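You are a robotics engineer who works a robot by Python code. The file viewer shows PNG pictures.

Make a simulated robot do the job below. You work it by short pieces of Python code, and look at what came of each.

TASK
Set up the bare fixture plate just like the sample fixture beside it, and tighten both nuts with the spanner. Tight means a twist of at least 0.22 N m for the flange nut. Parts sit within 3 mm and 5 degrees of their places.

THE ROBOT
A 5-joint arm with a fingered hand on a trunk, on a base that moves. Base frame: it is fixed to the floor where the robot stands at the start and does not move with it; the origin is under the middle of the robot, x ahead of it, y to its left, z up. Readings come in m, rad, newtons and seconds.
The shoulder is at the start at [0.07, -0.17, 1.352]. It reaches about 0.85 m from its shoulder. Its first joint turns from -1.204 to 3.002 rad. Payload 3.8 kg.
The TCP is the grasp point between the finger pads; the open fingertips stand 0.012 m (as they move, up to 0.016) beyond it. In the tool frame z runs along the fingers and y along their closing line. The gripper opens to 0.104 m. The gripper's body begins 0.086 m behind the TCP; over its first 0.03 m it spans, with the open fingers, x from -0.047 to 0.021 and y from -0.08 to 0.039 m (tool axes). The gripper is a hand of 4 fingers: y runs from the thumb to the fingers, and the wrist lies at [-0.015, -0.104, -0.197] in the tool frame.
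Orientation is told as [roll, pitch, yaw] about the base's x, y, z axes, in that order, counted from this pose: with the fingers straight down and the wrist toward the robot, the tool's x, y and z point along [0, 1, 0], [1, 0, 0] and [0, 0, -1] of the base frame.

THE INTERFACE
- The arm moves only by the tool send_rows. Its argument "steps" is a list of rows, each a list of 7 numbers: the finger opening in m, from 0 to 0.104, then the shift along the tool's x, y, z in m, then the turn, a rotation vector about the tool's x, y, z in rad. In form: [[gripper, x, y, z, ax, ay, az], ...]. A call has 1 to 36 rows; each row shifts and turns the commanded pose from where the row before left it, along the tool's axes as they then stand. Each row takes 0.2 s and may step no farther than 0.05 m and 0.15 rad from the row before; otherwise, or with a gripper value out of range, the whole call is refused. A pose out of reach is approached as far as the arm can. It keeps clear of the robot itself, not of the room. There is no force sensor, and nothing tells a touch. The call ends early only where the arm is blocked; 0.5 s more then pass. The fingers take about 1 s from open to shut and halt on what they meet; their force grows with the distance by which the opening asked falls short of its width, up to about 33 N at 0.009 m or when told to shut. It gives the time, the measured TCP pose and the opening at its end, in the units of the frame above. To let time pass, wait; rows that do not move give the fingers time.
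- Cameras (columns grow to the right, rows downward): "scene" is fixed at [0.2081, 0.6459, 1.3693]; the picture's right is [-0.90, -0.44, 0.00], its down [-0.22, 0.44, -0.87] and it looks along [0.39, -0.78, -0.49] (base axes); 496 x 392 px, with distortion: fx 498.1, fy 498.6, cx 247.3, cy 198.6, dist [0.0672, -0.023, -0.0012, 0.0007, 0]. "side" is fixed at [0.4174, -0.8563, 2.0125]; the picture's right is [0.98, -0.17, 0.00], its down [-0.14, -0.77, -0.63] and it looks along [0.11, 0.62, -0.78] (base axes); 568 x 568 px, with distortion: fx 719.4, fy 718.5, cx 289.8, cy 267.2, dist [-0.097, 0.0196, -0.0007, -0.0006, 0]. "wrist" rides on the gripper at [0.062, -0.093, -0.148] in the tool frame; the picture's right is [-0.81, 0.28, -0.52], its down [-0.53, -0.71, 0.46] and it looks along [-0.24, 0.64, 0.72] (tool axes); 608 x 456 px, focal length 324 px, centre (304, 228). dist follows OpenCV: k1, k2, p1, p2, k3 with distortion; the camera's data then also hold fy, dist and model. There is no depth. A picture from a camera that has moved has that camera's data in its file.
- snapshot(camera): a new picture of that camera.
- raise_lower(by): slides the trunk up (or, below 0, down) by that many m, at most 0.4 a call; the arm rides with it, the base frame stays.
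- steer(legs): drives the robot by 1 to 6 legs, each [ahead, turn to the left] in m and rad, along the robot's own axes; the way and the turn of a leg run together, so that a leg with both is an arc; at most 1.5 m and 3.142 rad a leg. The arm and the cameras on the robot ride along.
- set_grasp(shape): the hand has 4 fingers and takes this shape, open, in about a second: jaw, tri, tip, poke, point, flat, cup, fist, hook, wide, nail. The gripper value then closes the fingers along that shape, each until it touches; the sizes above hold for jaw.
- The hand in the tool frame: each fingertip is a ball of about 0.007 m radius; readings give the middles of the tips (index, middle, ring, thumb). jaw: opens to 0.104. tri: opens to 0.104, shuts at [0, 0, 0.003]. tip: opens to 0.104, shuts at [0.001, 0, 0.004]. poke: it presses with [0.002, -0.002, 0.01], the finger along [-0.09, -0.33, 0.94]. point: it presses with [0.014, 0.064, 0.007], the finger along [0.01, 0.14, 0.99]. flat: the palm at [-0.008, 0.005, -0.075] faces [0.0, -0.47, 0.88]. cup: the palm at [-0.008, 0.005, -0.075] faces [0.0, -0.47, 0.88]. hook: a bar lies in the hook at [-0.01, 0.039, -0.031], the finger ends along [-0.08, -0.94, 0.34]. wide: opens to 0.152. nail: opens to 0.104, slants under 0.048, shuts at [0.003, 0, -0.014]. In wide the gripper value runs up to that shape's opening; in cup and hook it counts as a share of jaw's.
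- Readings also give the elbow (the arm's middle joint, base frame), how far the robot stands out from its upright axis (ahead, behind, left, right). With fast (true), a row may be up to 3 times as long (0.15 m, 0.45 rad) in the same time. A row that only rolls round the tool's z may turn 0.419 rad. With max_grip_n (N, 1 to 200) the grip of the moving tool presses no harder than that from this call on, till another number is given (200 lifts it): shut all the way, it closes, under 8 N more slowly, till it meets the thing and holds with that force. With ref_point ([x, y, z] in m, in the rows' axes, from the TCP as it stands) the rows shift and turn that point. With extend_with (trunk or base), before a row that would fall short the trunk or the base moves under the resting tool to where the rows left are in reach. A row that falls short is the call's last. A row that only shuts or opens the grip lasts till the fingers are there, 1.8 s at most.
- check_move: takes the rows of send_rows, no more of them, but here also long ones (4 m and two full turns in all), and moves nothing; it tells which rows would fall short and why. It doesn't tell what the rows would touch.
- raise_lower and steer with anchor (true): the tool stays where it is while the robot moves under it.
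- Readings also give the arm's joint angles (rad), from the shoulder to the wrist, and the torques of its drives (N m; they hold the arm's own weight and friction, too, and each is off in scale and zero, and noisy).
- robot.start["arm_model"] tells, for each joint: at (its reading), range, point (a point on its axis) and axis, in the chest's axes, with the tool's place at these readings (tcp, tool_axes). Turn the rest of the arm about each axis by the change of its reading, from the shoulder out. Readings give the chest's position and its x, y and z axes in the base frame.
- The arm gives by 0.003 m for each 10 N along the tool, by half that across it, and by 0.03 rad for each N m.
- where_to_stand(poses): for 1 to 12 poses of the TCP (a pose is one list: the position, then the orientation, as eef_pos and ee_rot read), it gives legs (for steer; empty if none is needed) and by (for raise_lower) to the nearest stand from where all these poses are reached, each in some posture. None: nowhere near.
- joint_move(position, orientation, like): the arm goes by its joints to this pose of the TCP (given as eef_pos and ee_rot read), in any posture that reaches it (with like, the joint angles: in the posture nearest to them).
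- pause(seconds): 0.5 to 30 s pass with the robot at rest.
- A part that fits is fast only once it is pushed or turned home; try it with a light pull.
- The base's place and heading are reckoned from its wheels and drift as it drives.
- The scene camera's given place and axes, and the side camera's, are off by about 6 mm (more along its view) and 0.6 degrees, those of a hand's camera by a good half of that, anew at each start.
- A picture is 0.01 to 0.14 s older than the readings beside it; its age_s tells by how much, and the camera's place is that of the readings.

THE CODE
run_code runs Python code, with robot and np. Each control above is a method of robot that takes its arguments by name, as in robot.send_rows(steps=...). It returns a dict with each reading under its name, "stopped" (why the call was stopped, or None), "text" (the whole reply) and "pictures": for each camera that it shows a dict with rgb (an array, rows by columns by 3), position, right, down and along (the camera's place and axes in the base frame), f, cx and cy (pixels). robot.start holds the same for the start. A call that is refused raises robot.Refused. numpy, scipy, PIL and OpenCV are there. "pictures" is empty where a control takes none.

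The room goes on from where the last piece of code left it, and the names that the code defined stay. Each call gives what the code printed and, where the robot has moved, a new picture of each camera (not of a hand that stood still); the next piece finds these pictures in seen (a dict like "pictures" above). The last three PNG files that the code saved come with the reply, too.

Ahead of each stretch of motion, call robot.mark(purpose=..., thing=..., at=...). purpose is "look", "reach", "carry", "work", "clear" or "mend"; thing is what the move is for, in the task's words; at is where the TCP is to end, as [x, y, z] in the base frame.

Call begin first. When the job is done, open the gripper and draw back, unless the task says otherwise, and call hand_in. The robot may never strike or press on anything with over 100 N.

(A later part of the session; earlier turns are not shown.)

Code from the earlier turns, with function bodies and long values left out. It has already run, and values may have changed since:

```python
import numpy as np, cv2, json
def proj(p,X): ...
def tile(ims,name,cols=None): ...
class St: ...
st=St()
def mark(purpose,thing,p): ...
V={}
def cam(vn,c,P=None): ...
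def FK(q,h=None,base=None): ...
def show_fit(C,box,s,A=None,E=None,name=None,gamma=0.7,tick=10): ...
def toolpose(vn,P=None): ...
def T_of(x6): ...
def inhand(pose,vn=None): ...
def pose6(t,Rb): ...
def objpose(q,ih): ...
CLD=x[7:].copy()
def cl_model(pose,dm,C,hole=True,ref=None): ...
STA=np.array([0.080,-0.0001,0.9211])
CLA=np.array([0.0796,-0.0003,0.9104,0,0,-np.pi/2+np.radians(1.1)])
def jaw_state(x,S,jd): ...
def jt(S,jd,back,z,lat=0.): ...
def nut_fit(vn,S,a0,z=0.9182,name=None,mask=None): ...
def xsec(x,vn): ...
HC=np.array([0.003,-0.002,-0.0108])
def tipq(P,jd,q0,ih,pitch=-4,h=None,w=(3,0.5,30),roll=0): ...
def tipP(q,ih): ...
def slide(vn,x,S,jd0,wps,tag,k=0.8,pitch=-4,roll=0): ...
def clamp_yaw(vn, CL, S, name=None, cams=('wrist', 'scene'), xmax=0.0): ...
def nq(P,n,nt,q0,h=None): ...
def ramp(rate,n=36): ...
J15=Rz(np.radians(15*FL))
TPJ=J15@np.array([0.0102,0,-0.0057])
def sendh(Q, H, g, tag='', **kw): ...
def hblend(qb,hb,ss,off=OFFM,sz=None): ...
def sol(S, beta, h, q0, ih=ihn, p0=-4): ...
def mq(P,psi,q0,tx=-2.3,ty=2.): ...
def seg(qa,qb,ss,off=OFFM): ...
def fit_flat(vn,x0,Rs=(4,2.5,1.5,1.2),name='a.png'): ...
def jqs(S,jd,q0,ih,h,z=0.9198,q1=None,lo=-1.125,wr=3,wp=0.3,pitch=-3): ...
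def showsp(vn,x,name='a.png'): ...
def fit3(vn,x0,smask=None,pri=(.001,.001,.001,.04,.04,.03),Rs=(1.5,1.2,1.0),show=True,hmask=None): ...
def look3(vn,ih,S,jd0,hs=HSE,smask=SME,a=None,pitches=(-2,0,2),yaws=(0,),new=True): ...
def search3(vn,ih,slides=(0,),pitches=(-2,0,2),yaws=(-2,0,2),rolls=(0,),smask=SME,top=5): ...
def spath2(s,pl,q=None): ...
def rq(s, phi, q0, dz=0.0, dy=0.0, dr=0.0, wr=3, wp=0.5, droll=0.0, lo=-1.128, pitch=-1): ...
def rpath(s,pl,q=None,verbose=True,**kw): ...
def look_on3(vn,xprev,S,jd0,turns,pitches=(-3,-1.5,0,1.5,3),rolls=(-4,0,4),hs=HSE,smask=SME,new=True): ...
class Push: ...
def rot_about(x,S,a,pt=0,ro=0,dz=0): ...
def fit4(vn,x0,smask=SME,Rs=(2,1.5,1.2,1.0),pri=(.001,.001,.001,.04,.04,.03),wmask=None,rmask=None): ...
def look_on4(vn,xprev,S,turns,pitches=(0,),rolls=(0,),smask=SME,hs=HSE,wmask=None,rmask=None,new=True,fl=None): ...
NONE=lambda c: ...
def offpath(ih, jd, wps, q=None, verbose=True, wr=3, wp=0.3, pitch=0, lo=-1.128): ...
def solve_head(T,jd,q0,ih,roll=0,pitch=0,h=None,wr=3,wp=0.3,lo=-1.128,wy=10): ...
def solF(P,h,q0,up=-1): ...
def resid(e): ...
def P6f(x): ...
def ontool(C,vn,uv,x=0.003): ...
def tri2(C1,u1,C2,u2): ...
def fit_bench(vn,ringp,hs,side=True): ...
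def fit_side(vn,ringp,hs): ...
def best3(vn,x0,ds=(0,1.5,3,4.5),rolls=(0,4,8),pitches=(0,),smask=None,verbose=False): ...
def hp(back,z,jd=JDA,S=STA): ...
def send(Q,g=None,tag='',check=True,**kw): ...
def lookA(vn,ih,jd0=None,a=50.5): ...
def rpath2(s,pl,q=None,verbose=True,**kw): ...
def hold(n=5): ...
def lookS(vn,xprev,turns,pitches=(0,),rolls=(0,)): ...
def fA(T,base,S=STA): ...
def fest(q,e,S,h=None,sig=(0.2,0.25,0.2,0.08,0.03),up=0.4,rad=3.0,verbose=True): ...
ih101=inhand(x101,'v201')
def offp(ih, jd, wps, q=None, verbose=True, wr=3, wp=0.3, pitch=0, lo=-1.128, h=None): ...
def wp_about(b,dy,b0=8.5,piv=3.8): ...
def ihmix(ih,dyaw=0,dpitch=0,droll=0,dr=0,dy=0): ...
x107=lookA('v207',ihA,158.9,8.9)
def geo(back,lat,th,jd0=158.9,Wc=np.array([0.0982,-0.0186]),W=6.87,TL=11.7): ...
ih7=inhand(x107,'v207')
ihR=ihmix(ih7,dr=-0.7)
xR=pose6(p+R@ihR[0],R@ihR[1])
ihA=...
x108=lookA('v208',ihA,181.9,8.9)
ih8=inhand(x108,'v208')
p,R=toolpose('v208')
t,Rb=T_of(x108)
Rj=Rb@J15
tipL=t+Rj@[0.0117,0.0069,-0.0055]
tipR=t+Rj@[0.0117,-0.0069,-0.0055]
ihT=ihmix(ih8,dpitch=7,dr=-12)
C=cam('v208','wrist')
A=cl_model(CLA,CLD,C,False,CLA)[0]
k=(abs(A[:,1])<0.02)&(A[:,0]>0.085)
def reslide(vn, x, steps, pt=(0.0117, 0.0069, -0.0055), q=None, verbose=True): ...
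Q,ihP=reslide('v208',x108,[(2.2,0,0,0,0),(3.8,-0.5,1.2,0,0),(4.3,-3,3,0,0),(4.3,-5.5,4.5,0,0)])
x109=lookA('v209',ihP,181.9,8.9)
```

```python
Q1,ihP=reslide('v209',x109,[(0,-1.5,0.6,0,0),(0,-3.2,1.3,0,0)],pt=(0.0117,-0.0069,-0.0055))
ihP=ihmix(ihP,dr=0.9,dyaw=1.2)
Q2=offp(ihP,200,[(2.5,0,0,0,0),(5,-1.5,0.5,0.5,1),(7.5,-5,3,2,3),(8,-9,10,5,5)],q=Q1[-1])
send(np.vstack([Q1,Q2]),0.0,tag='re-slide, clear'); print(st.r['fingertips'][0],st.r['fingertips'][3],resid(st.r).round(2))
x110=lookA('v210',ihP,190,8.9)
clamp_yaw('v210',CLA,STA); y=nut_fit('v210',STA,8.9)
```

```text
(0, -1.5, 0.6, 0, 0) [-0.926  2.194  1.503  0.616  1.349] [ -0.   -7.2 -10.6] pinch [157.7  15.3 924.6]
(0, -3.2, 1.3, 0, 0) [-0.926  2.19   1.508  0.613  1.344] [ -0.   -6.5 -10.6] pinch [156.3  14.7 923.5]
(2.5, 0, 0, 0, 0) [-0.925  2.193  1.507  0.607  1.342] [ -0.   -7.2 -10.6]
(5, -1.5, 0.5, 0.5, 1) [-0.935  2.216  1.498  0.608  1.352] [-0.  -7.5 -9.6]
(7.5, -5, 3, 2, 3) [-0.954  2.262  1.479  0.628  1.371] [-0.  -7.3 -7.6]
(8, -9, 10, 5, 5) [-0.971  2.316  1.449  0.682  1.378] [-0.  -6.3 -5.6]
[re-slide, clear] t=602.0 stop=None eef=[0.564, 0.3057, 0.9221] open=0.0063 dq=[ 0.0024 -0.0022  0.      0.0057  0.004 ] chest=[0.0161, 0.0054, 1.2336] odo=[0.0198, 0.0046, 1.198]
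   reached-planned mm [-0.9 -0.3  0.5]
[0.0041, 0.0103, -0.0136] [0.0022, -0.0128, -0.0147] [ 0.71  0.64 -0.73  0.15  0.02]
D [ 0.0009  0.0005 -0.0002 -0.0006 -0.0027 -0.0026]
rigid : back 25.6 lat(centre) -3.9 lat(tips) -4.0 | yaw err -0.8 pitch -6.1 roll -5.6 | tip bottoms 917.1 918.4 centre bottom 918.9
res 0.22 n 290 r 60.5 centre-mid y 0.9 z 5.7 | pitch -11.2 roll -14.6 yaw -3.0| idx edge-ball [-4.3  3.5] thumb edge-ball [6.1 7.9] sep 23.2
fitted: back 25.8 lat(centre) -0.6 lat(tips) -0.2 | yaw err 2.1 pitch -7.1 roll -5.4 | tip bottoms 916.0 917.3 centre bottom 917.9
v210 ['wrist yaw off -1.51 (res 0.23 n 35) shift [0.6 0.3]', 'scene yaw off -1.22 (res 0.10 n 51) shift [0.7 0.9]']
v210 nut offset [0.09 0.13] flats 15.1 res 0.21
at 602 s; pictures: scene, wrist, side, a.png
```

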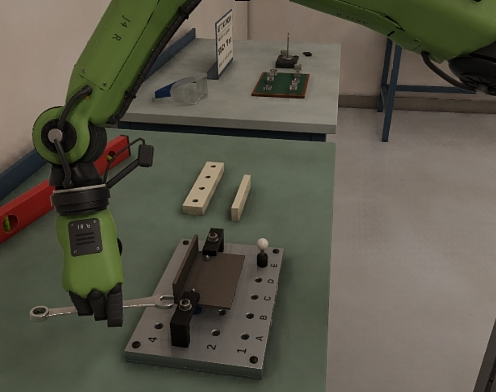

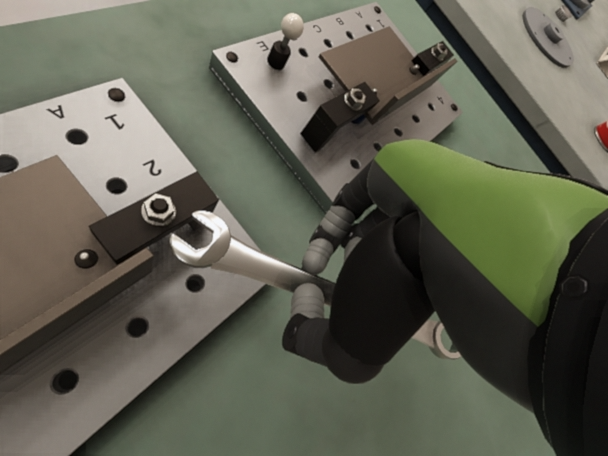

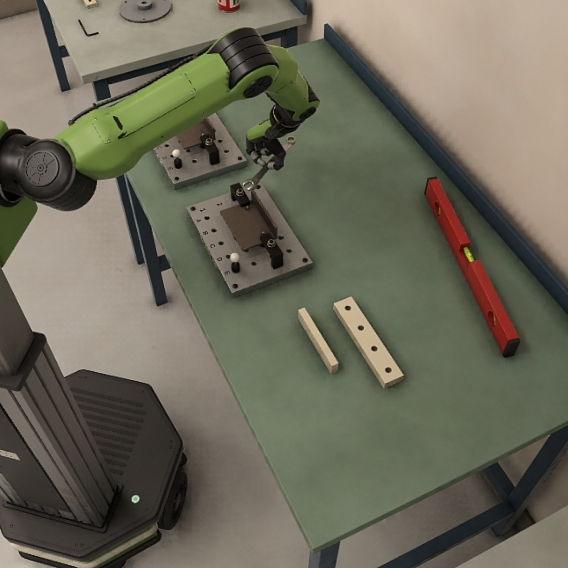

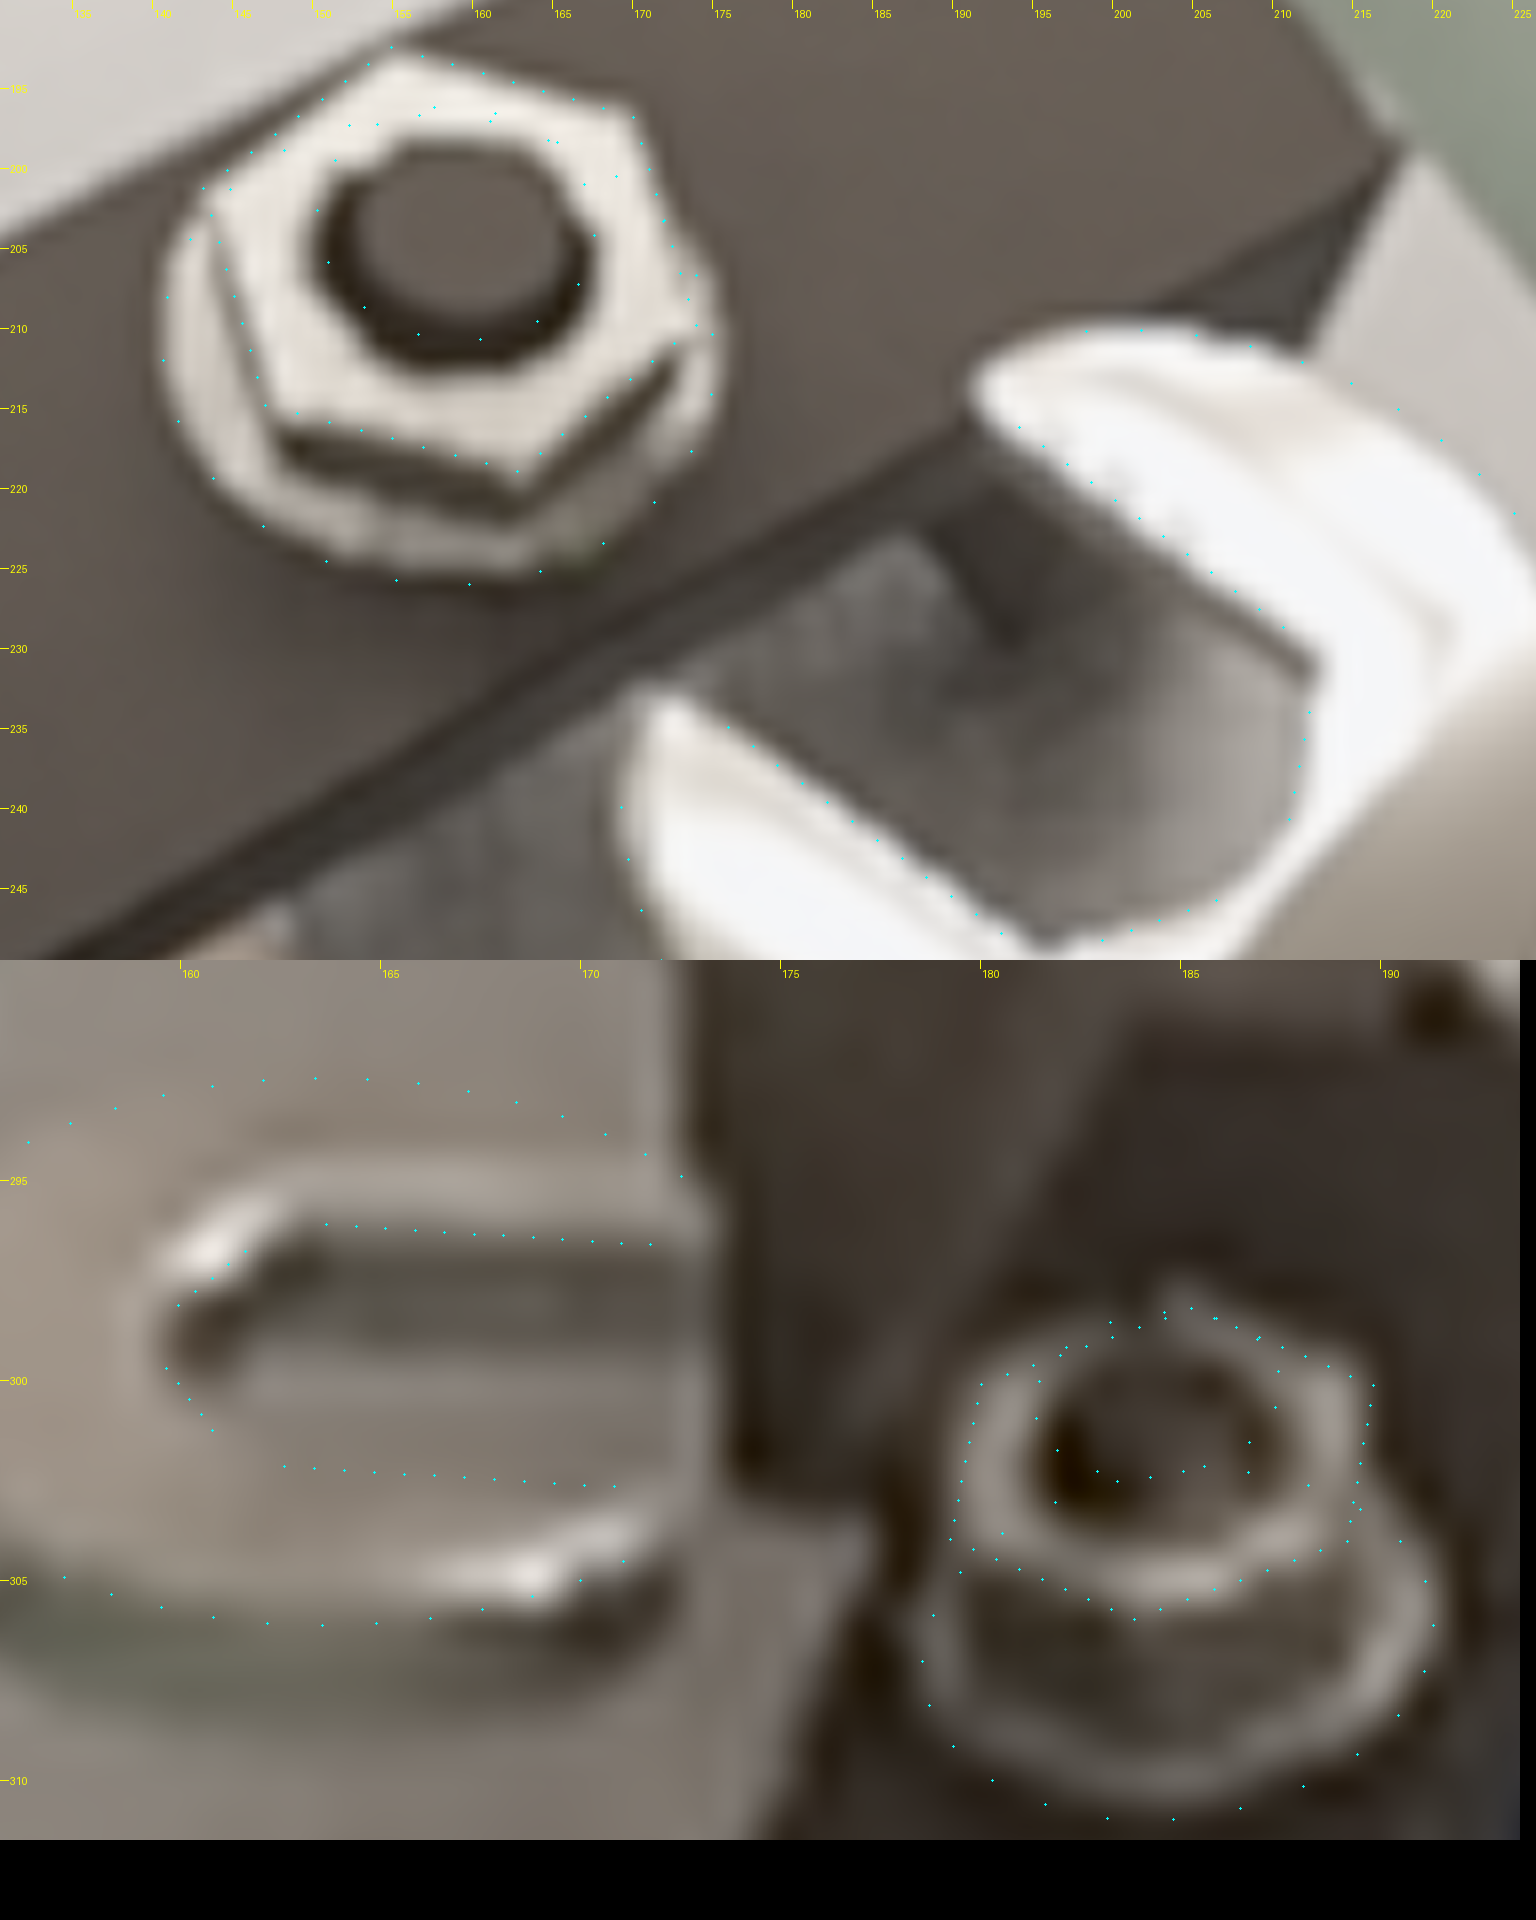

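```python
def hexang(vn,S,a0,z=0.9182,show=None,R=1.6):
    C=cam(vn,'wrist'); g=C['rgb'].mean(2).astype(np.float32); from scipy.ndimage import map_coordinates
    def sc(x,ret=False):
        tot=[]; pts=[]
        for k in range(6):
            b=np.radians(x[2]+60*k); n=np.array([np.cos(b),np.sin(b),0]); t=np.array([-n[1],n[0],0]); P=np.r_[S[0]+x[0]/1000,S[1]+x[1]/1000,z]+n*x[3]/2000+np.linspace(-0.003,0.003,9)[:,None]*t
            a=proj(C,P-n*0.0004); c=proj(C,P+n*0.0004); d=map_coordinates(g,a[:,::-1].T,order=3)-map_coordinates(g,c[:,::-1].T,order=3); tot.append(d.mean()); pts.append(P)
        return (np.array(tot),np.vstack(pts)) if ret else -np.sum(tot)
    from scipy.optimize import minimize
    best=min((minimize(sc,[0,0,a0+d,13.2],method='Nelder-Mead',options=dict(initial_simplex=np.array([0,0,a0+d,13.2])+np.vstack([np.zeros(4),np.diag([.2,.2,2,.2])]))) for d in (-4,0,4)),key=lambda r:r.fun)
    print(vn,'offset',best.x[:2].round(2),'flats %.1f af %.2f'%tuple(best.x[2:]),sc(best.x,True)[0].round(0)); return best.x,sc(best.x,True)[1]
ims=[]
for vn,a in (('v190',50),('v191',50),('v193',50),('v204',10),('v205',10),('v206',10),('v207',10),('v208',10),('v209',10),('v210',10)):
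    x,P=hexang(vn,STA,a)
C=cam('v210','wrist'); tile([show_fit(C,(136,186,182,232),20,P,gamma=1,tick=5),show_fit(C,(136,186,182,232),20,nut_fit.A,gamma=1,tick=5)],'a.png')
```

```text
v190 offset [0.16 0.16] flats 51.2 af 12.58 [ 64. 111. 120.  44.  93.  93.]
v191 offset [-0.24  0.08] flats 50.8 af 12.64 [ 64. 117. 123.  37.  99. 101.]
v193 offset [-0.2   0.07] flats 50.8 af 12.65 [ 51. 113. 121.  42. 107. 101.]
v204 offset [ 0.13 -0.11] flats 9.0 af 12.54 [ 91.  77.  97. 103.  37.  87.]
v205 offset [ 0.17 -0.22] flats 8.7 af 12.54 [102.  98. 106. 118.  55.  95.]
v206 offset [0.08 0.32] flats 9.4 af 12.75 [114. 119. 106. 127.  96. 101.]
v207 offset [0.23 0.44] flats 9.5 af 12.76 [124. 117. 114. 131. 120. 103.]
v208 offset [-0.   -0.02] flats 9.5 af 12.69 [118. 122. 116. 127. 122. 104.]
v209 offset [-0.11 -0.03] flats 9.5 af 12.70 [119. 120. 117. 131. 130. 106.]
v210 offset [0.09 0.09] flats 9.8 af 12.66 [106.  96. 116. 126. 100.  95.]
at 602 s; pictures: a.png
```

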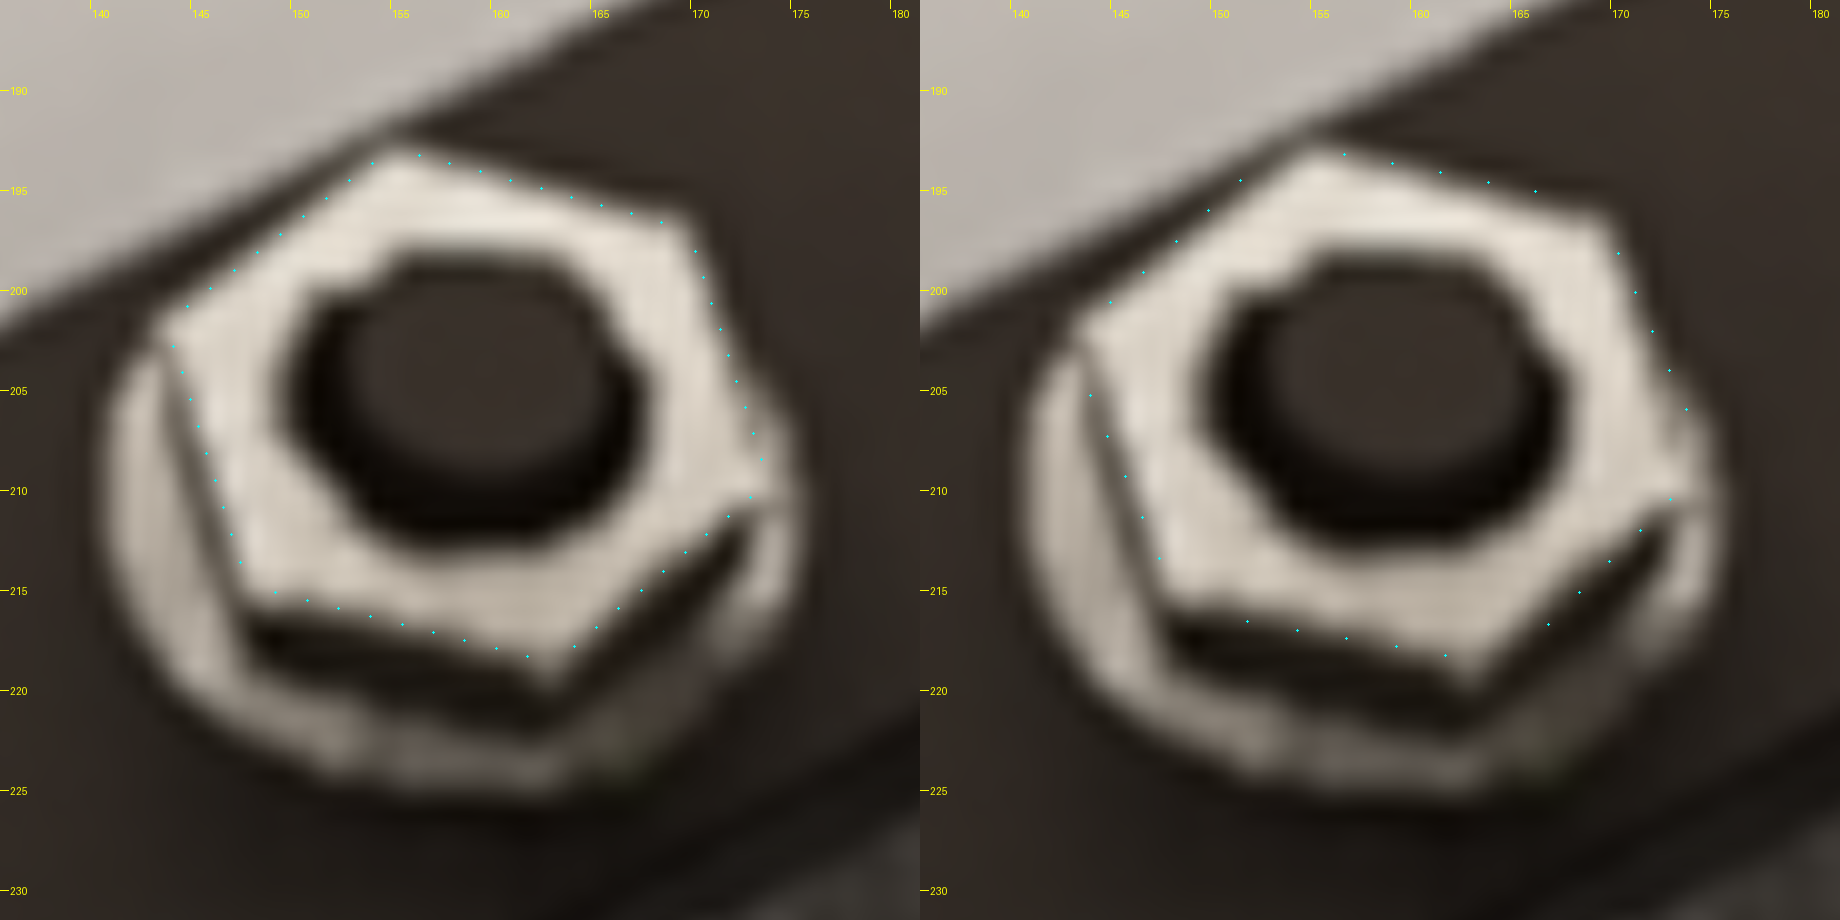

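```python
JDA=219.5; ihA=inhand(x110,'v210')
for h in (1.2336,1.215,1.20,1.19):
    q=np.array([-0.9,2.3,1.55,0.65,1.1]); print('h',h)
    for nm,T,jd,r_,ih in (('hover',hp(23,0.925),JDA,-2,ihA),('entry',hp(16.5,0.922),JDA,-2,ihA),('home',hp(0.9,0.9195),JDA,-3,ihA),('home*',hp(0.9,0.9195),JDA,-3,ih101),('200*',hp(0.9,0.9195,200),200,-4,ih101),('180*',hp(0.9,0.9195,180),180,-5,ih101),('170*',hp(0.9,0.9195,170),170,-6,ih101),('160*',hp(0.9,0.9195,160),160,-6,ih101)):
        q,a=solve_head(T,jd,q,ih,r_,0,h=h); print('  ',nm,q.round(3),a.round(1))
```

```text
h 1.2336
   hover [-1.028  2.492  1.428  0.809  1.076] [ 0.  -7.9 -1.9]
   entry [-1.036  2.495  1.438  0.809  1.082] [ 0.  -6.8 -1.9]
   home [-1.034  2.485  1.474  0.81   1.083] [ 0.  -5.  -2.9]
   home* [-0.889  2.294  1.639  0.652  0.829] [ -0.  -17.6  -2.8]
   200* [-0.884  2.217  1.609  0.603  1.107] [ -0.  -12.2  -3.9]
   180* [-0.878  2.111  1.576  0.578  1.387] [-0.  -4.1 -5. ]
   170* [-0.862  2.03   1.571  0.562  1.51 ] [ 0.   0.7 -6. ]
   160* [-0.848  1.946  1.565  0.551  1.639] [ 0.   6.6 -6. ]
h 1.215
   hover [-1.036  2.516  1.361  0.931  1.116] [ 0.  -3.9 -1.9]
   entry [-1.043  2.518  1.372  0.932  1.122] [ 0.  -2.8 -2. ]
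   home [-1.039  2.508  1.412  0.93   1.124] [ 0. -1. -3.]
   home* [-0.892  2.333  1.578  0.771  0.895] [ -0.  -13.2  -2.8]
   200* [-0.877  2.239  1.557  0.714  1.162] [-0.  -8.4 -3.9]
   180* [-0.863  2.118  1.533  0.68   1.433] [-0.  -0.6 -5. ]
   170* [-0.844  2.031  1.531  0.66   1.555] [ 0.   4.3 -6. ]
   160* [-0.825  1.94   1.529  0.646  1.682] [ 0.  10.4 -6. ]
h 1.2
   hover [-1.038  2.53   1.315  1.019  1.143] [ 0.  -1.2 -2. ]
   entry [-1.046  2.532  1.326  1.02   1.149] [ 0. -0. -2.]
   home [-1.041  2.522  1.369  1.016  1.152] [-0.   1.8 -3. ]
   home* [-0.891  2.357  1.536  0.856  0.94 ] [ -0.  -10.1  -2.9]
   200* [-0.87   2.252  1.522  0.793  1.2  ] [-0.  -5.9 -4. ]
   180* [-0.85   2.123  1.503  0.753  1.467] [ 0.   1.9 -5. ]
   170* [-0.828  2.031  1.504  0.731  1.589] [ 0.   6.9 -6. ]
   160* [-0.806  1.935  1.504  0.715  1.715] [ 0.  13.2 -6. ]
h 1.19
   hover [-1.039  2.539  1.286  1.074  1.159] [-0.   0.5 -2. ]
   entry [-1.046  2.54   1.298  1.074  1.165] [-0.   1.6 -2. ]
   home [-1.04   2.53   1.343  1.069  1.169] [-0.   3.5 -3.1]
   home* [-0.889  2.37   1.511  0.908  0.966] [-0.  -8.4 -2.9]
   200* [-0.863  2.26   1.5    0.841  1.223] [-0.  -4.3 -4. ]
   180* [-0.84   2.126  1.485  0.799  1.489] [ 0.   3.4 -5. ]
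   170* [-0.816  2.032  1.487  0.776  1.611] [ 0.   8.6 -6. ]
   160* [-0.793  1.932  1.489  0.758  1.737] [ 0. 15. -6.]
at 602 s; pictures: none, as the robot has not moved
```

```python
def model_off(vn,x,k):
    ih=inhand(x,vn); t,R=T_of(x); meas=t+R@TPJ; p,Rr=FK(V[vn]['qr'],V[vn]['h']); read=p+Rr@(ih[0]+ih[1]@TPJ); return ih,(read-meas)+k*(tipP(st.q,ih)-read)
ihA,off=model_off('v210',x110,0.5); q=st.q; Q=[]
for jd,b,z,la,ro in ((195,25.5,917.3,-0.2,-5),(202,24.5,918,0,-4.3),(210,23,917.8,0,-3.4),(216.5,21,916.6,0,-2.8),(219.5,19.3,915.6,0,-2.5)):
    q=tipq(jt(STA,jd,b/1000-0.0102,z/1000,la/1000)+off,jd,q,ihA,-4,roll=ro); Q.append(q); print(q.round(3),jaw_state(objpose(q,ihA)-np.r_[off,0,0,0],STA,jd))
mark('carry','spanner jaw onto the nut at A3, second bite',FK(Q[-1])[0]+[-0.014,-0.012,0])
send(np.array(Q),0.0,tag='to second bite A')
x111=lookA('v211',ihA,JDA,9.5)
```

```text
[-0.974  2.336  1.451  0.693  1.354] back 25.2 lat(centre) -0.1 lat(tips) -0.1 | yaw err -0.0 pitch -7.5 roll -4.9 | tip bottoms 916.7 917.9 centre bottom 918.6
[-0.978  2.379  1.461  0.707  1.271] back 24.1 lat(centre) 0.1 lat(tips) 0.1 | yaw err -0.0 pitch -8.7 roll -4.2 | tip bottoms 917.5 918.5 centre bottom 919.5
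[-0.988  2.429  1.471  0.726  1.179] back 22.6 lat(centre) 0.1 lat(tips) 0.1 | yaw err -0.0 pitch -9.4 roll -3.2 | tip bottoms 917.4 918.2 centre bottom 919.5
[-0.999  2.468  1.479  0.744  1.103] back 20.6 lat(centre) 0.1 lat(tips) 0.1 | yaw err -0.0 pitch -9.5 roll -2.6 | tip bottoms 916.3 916.9 centre bottom 918.3
[-1.009  2.487  1.479  0.758  1.07 ] back 18.9 lat(centre) 0.1 lat(tips) 0.1 | yaw err -0.0 pitch -9.0 roll -2.3 | tip bottoms 915.3 915.9 centre bottom 917.2
[to second bite A] t=603.4 stop=None eef=[0.5291, 0.3265, 0.9231] open=0.0075 dq=[ 0.0017 -0.0032 -0.0022  0.0028 -0.0025] chest=[0.0151, 0.0049, 1.2335] odo=[0.0198, 0.0046, 1.198]
   reached-planned mm [ 1.  -0.3  0.6]
D [ 0.0006  0.0001 -0.      0.0001 -0.0008 -0.0024]
rigid : back 19.3 lat(centre) 1.4 lat(tips) 1.4 | yaw err -0.2 pitch -9.2 roll -2.4 | tip bottoms 915.6 916.2 centre bottom 917.5
res 0.23 n 305 r 61.2 centre-mid y 1.5 z 5.4 | pitch -11.0 roll -14.0 yaw 1.8| idx edge-ball [-3.5  2.7] thumb edge-ball [6.4 8.1] sep 22.8
fitted: back 17.9 lat(centre) -3.7 lat(tips) -4.6 | yaw err -5.0 pitch -10.4 roll -2.0 | tip bottoms 913.9 914.4 centre bottom 916.0
at 603 s; pictures: scene, wrist, side, a.png
```

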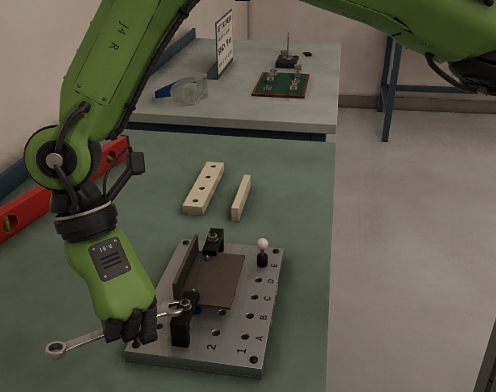

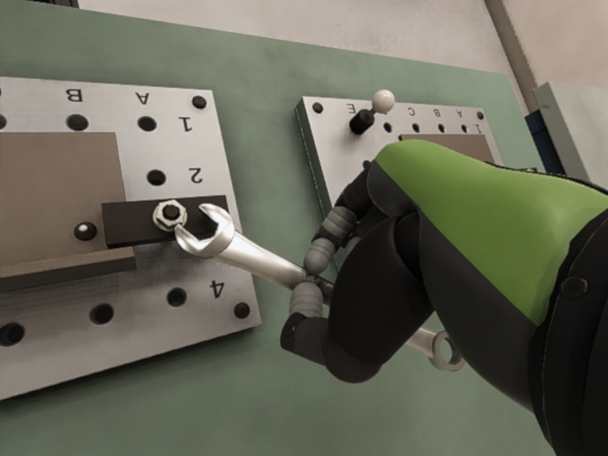

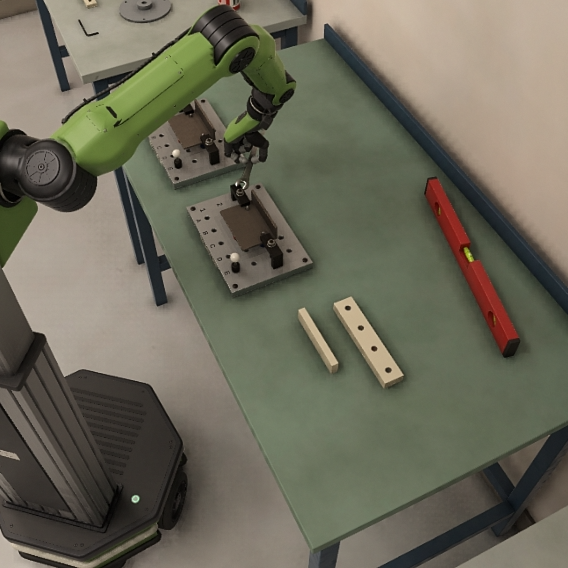

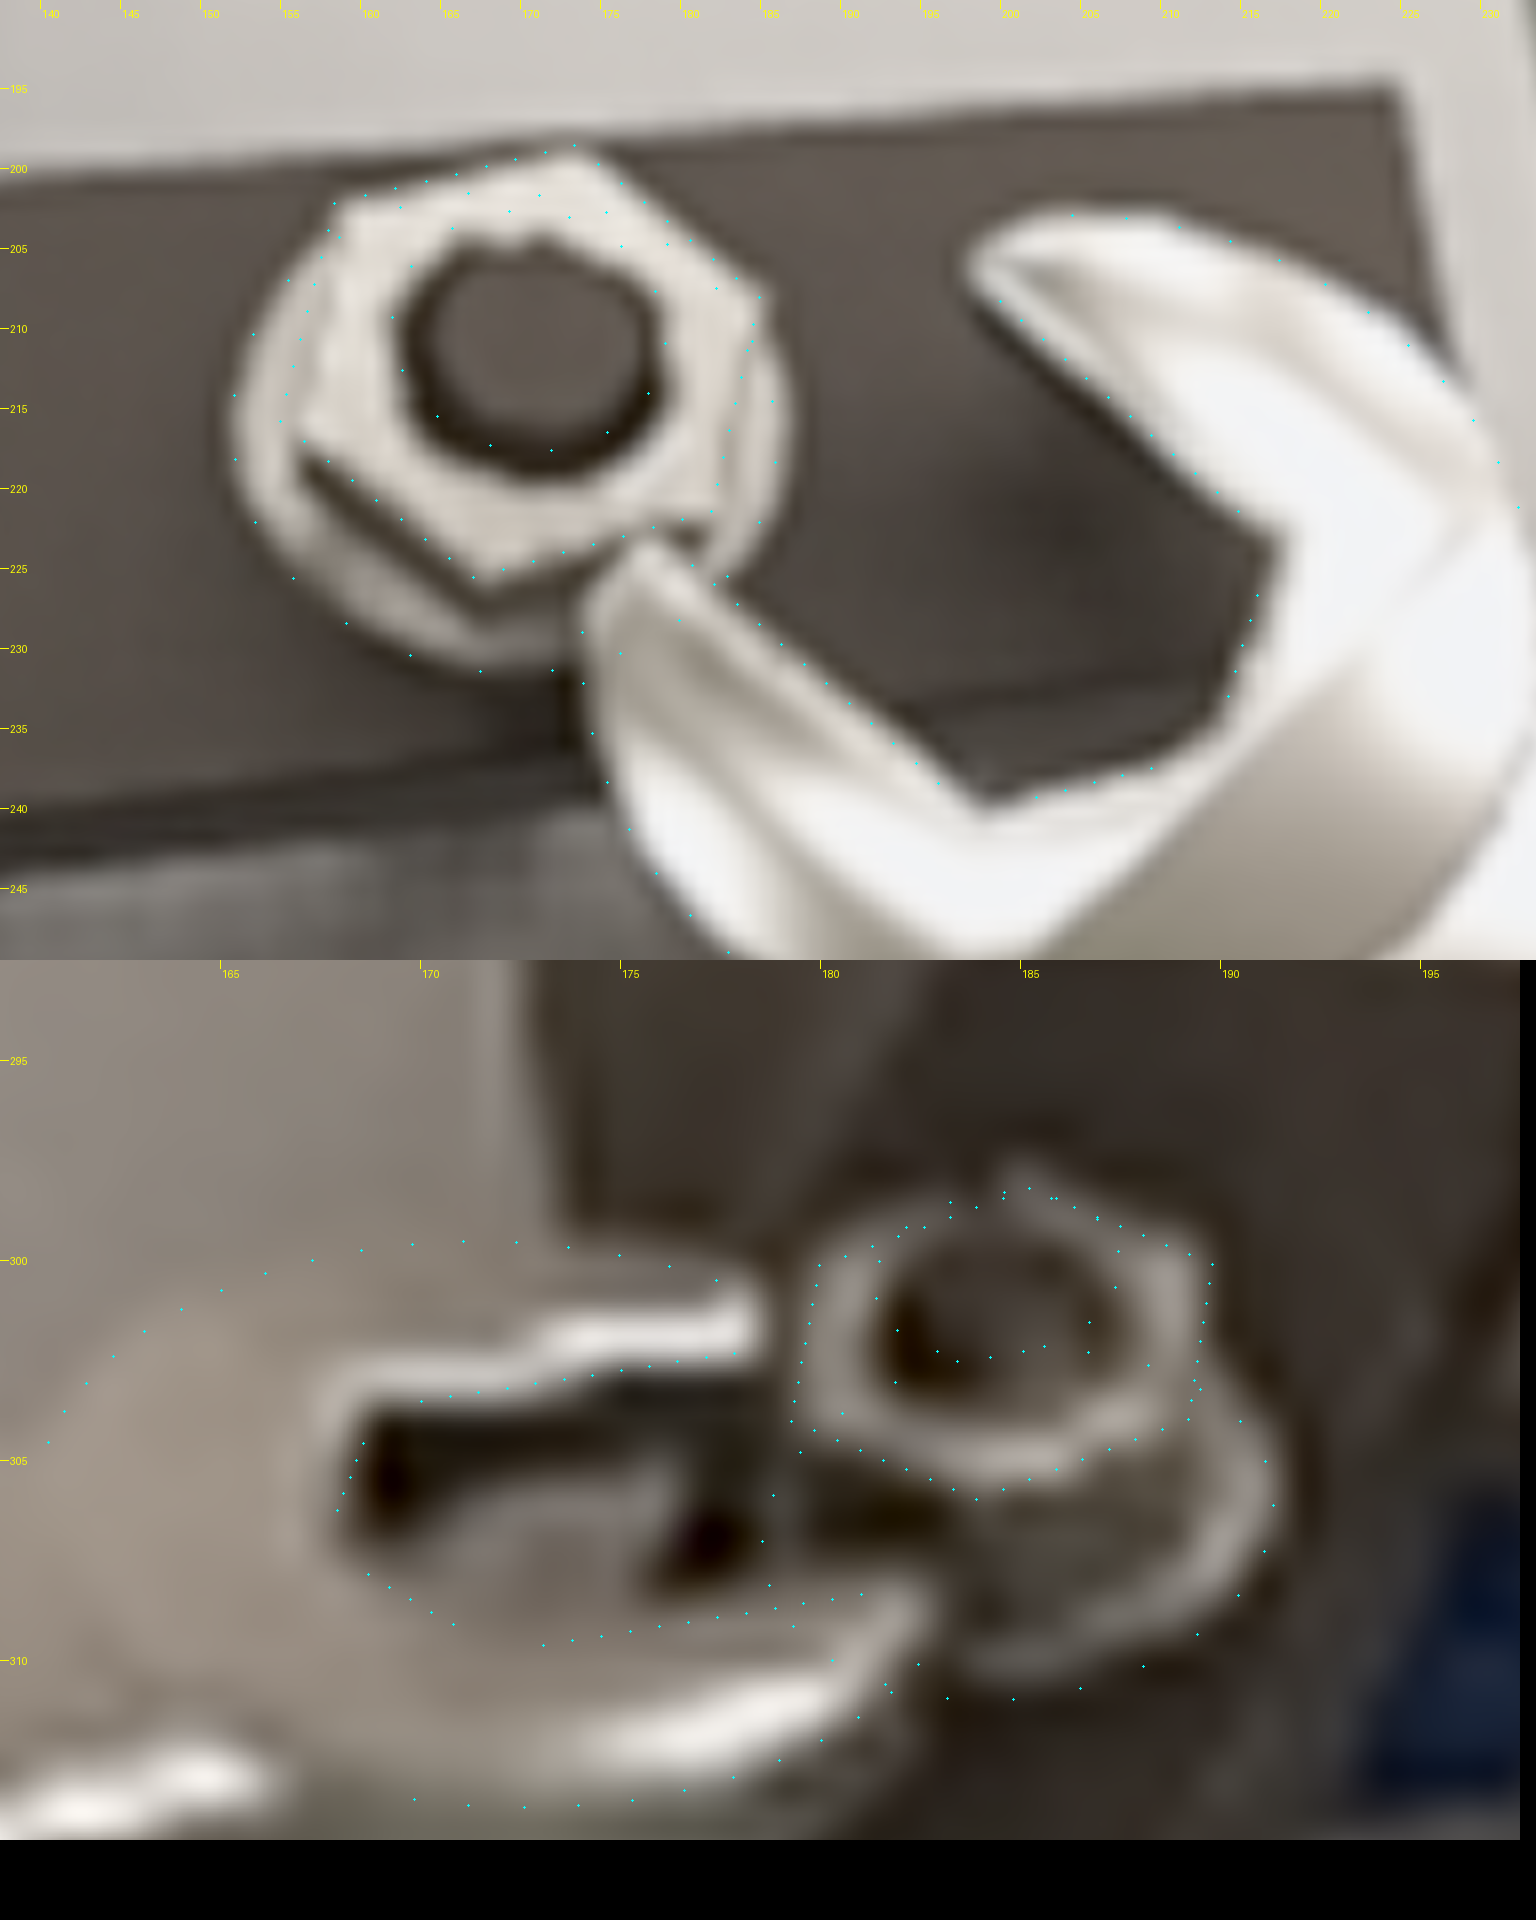

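```python
ihA=slide('v211',x111,STA,JDA,[(17.9,914.9,-3.3,-3),(17.0,915.2,-1.8,-1),(16.0,915.2,-1.2,0)],'square up',k=1.0,roll=-2.3); print(st.q)
x112=lookA('v212',ihA,JDA,9.5)
```

```text
back 17.4 lat(centre) -2.7 lat(tips) -3.3 | yaw err -3.0 pitch -10.1 roll -2.1 | tip bottoms 914.7 915.1 centre bottom 916.7
    back 16.6 lat(centre) -1.6 lat(tips) -1.7 | yaw err -1.0 pitch -9.6 roll -2.1 | tip bottoms 915.0 915.4 centre bottom 916.9
    back 15.6 lat(centre) -1.1 lat(tips) -1.1 | yaw err 0.0 pitch -9.2 roll -2.1 | tip bottoms 915.0 915.4 centre bottom 916.8
[square up] t=604.5 stop=None eef=[0.5209, 0.3236, 0.9222] open=0.0075 dq=[ 0.0015 -0.0011  0.0009  0.0017 -0.0022] chest=[0.015, 0.0049, 1.2335] odo=[0.0198, 0.0046, 1.198]
   reached-planned mm [-0.3 -0.1  0.5]
[0.003, 0.01, -0.0125] [0.003, -0.0127, -0.0147] 0.0075 [14.26  4.24 -3.34  0.43  0.1 ]
[-1.0225  2.5061  1.4621  0.8083  1.0072]
D [ 0.0006  0.0004 -0.0002  0.0004 -0.0013 -0.0009]
rigid : back 15.0 lat(centre) -2.2 lat(tips) -2.2 | yaw err 0.0 pitch -9.3 roll -2.2 | tip bottoms 914.7 915.2 centre bottom 916.6
res 0.28 n 302 r 61.3 centre-mid y 1.4 z 5.1 | pitch -10.5 roll -14.2 yaw 0.7| idx edge-ball [-3.5  2.4] thumb edge-ball [6.4 7.8] sep 22.8
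fitted: back 15.0 lat(centre) -1.2 lat(tips) -1.0 | yaw err 1.1 pitch -8.5 roll -2.1 | tip bottoms 916.0 916.5 centre bottom 917.7
at 604 s; pictures: scene, wrist, side, a.png
```

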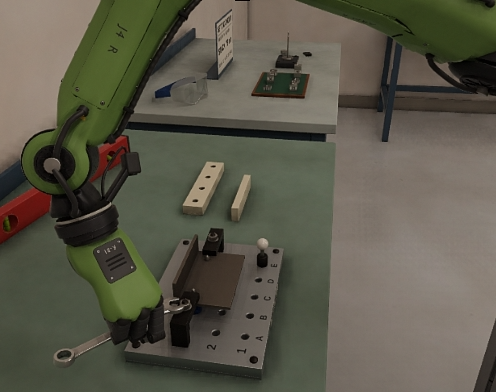

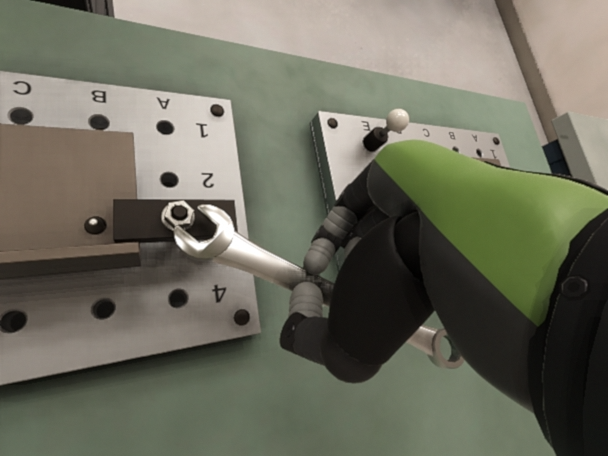

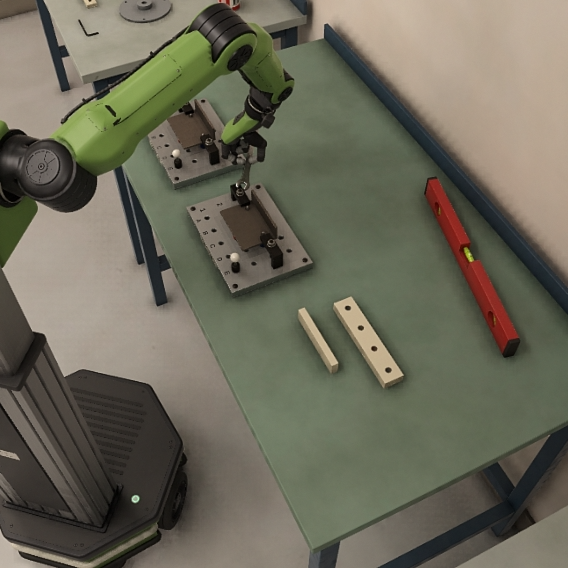

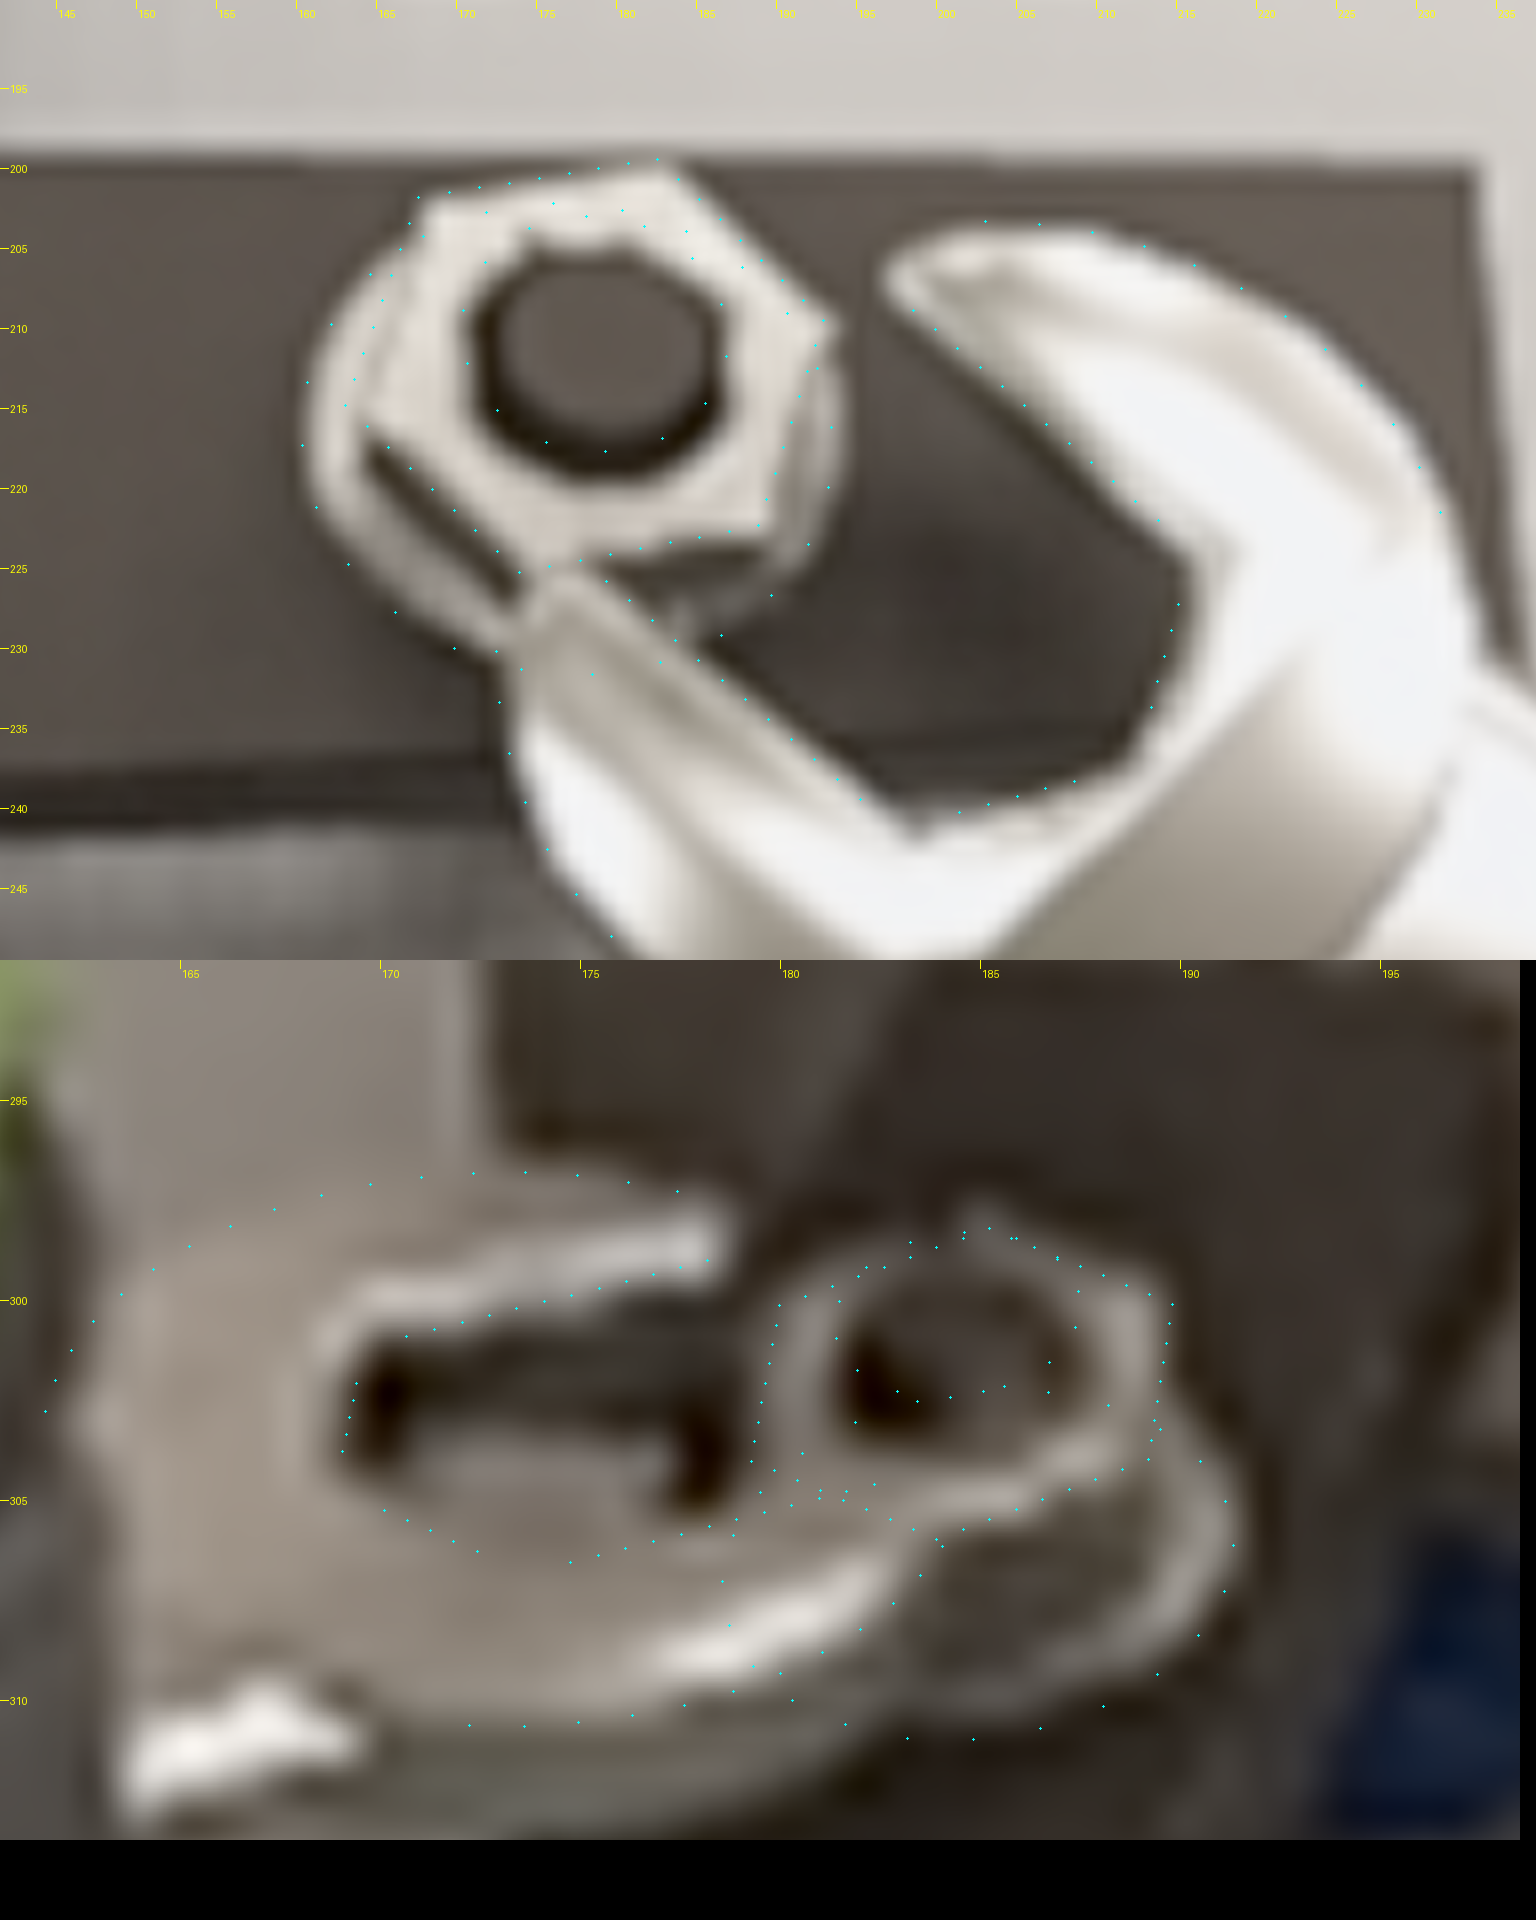

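```python
ihA=slide('v212',x112,STA,JDA,[(15.1,915.3,0,0.6),(13.8,914.8,0.4,0.4),(11.2,914.3,0.4,0.3)],'jaw on A (2nd)',k=1.0,roll=-2.3); print(st.q)
x113=lookA('v213',ihA,JDA,9.5)
```

```text
back 14.7 lat(centre) -0.0 lat(tips) 0.1 | yaw err 0.6 pitch -8.4 roll -2.1 | tip bottoms 915.1 915.5 centre bottom 916.8
    back 13.5 lat(centre) 0.4 lat(tips) 0.5 | yaw err 0.4 pitch -8.0 roll -2.1 | tip bottoms 914.6 915.0 centre bottom 916.2
    back 10.9 lat(centre) 0.4 lat(tips) 0.5 | yaw err 0.3 pitch -7.4 roll -2.2 | tip bottoms 914.0 914.6 centre bottom 915.6
[jaw on A (2nd)] t=605.5 stop=None eef=[0.5217, 0.3192, 0.9197] open=0.0075 dq=[0.0023 0.0008 0.0002 0.0062 0.0014] chest=[0.0152, 0.005, 1.2335] odo=[0.0198, 0.0046, 1.198]
   reached-planned mm [-0.9  0.2  1.3]
[0.003, 0.01, -0.0125] [0.003, -0.0127, -0.0147] 0.0075 [13.77  4.91 -3.26  0.44  0.11]
[-1.0323  2.5002  1.4558  0.8198  1.0166]
D [ 0.0006  0.0001 -0.0003 -0.0002 -0.0041 -0.0018]
rigid : back 10.3 lat(centre) -0.0 lat(tips) 0.0 | yaw err 0.3 pitch -7.3 roll -2.1 | tip bottoms 915.0 915.5 centre bottom 916.5
res 0.28 n 302 r 61.3 centre-mid y 1.5 z 5.2 | pitch -10.7 roll -14.4 yaw 1.0| idx edge-ball [-3.4  2.4] thumb edge-ball [6.5 7.9] sep 22.8
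fitted: back 10.3 lat(centre) -0.4 lat(tips) -0.4 | yaw err -0.0 pitch -7.5 roll -2.4 | tip bottoms 914.5 915.1 centre bottom 916.1
at 606 s; pictures: scene, wrist, side, a.png
```

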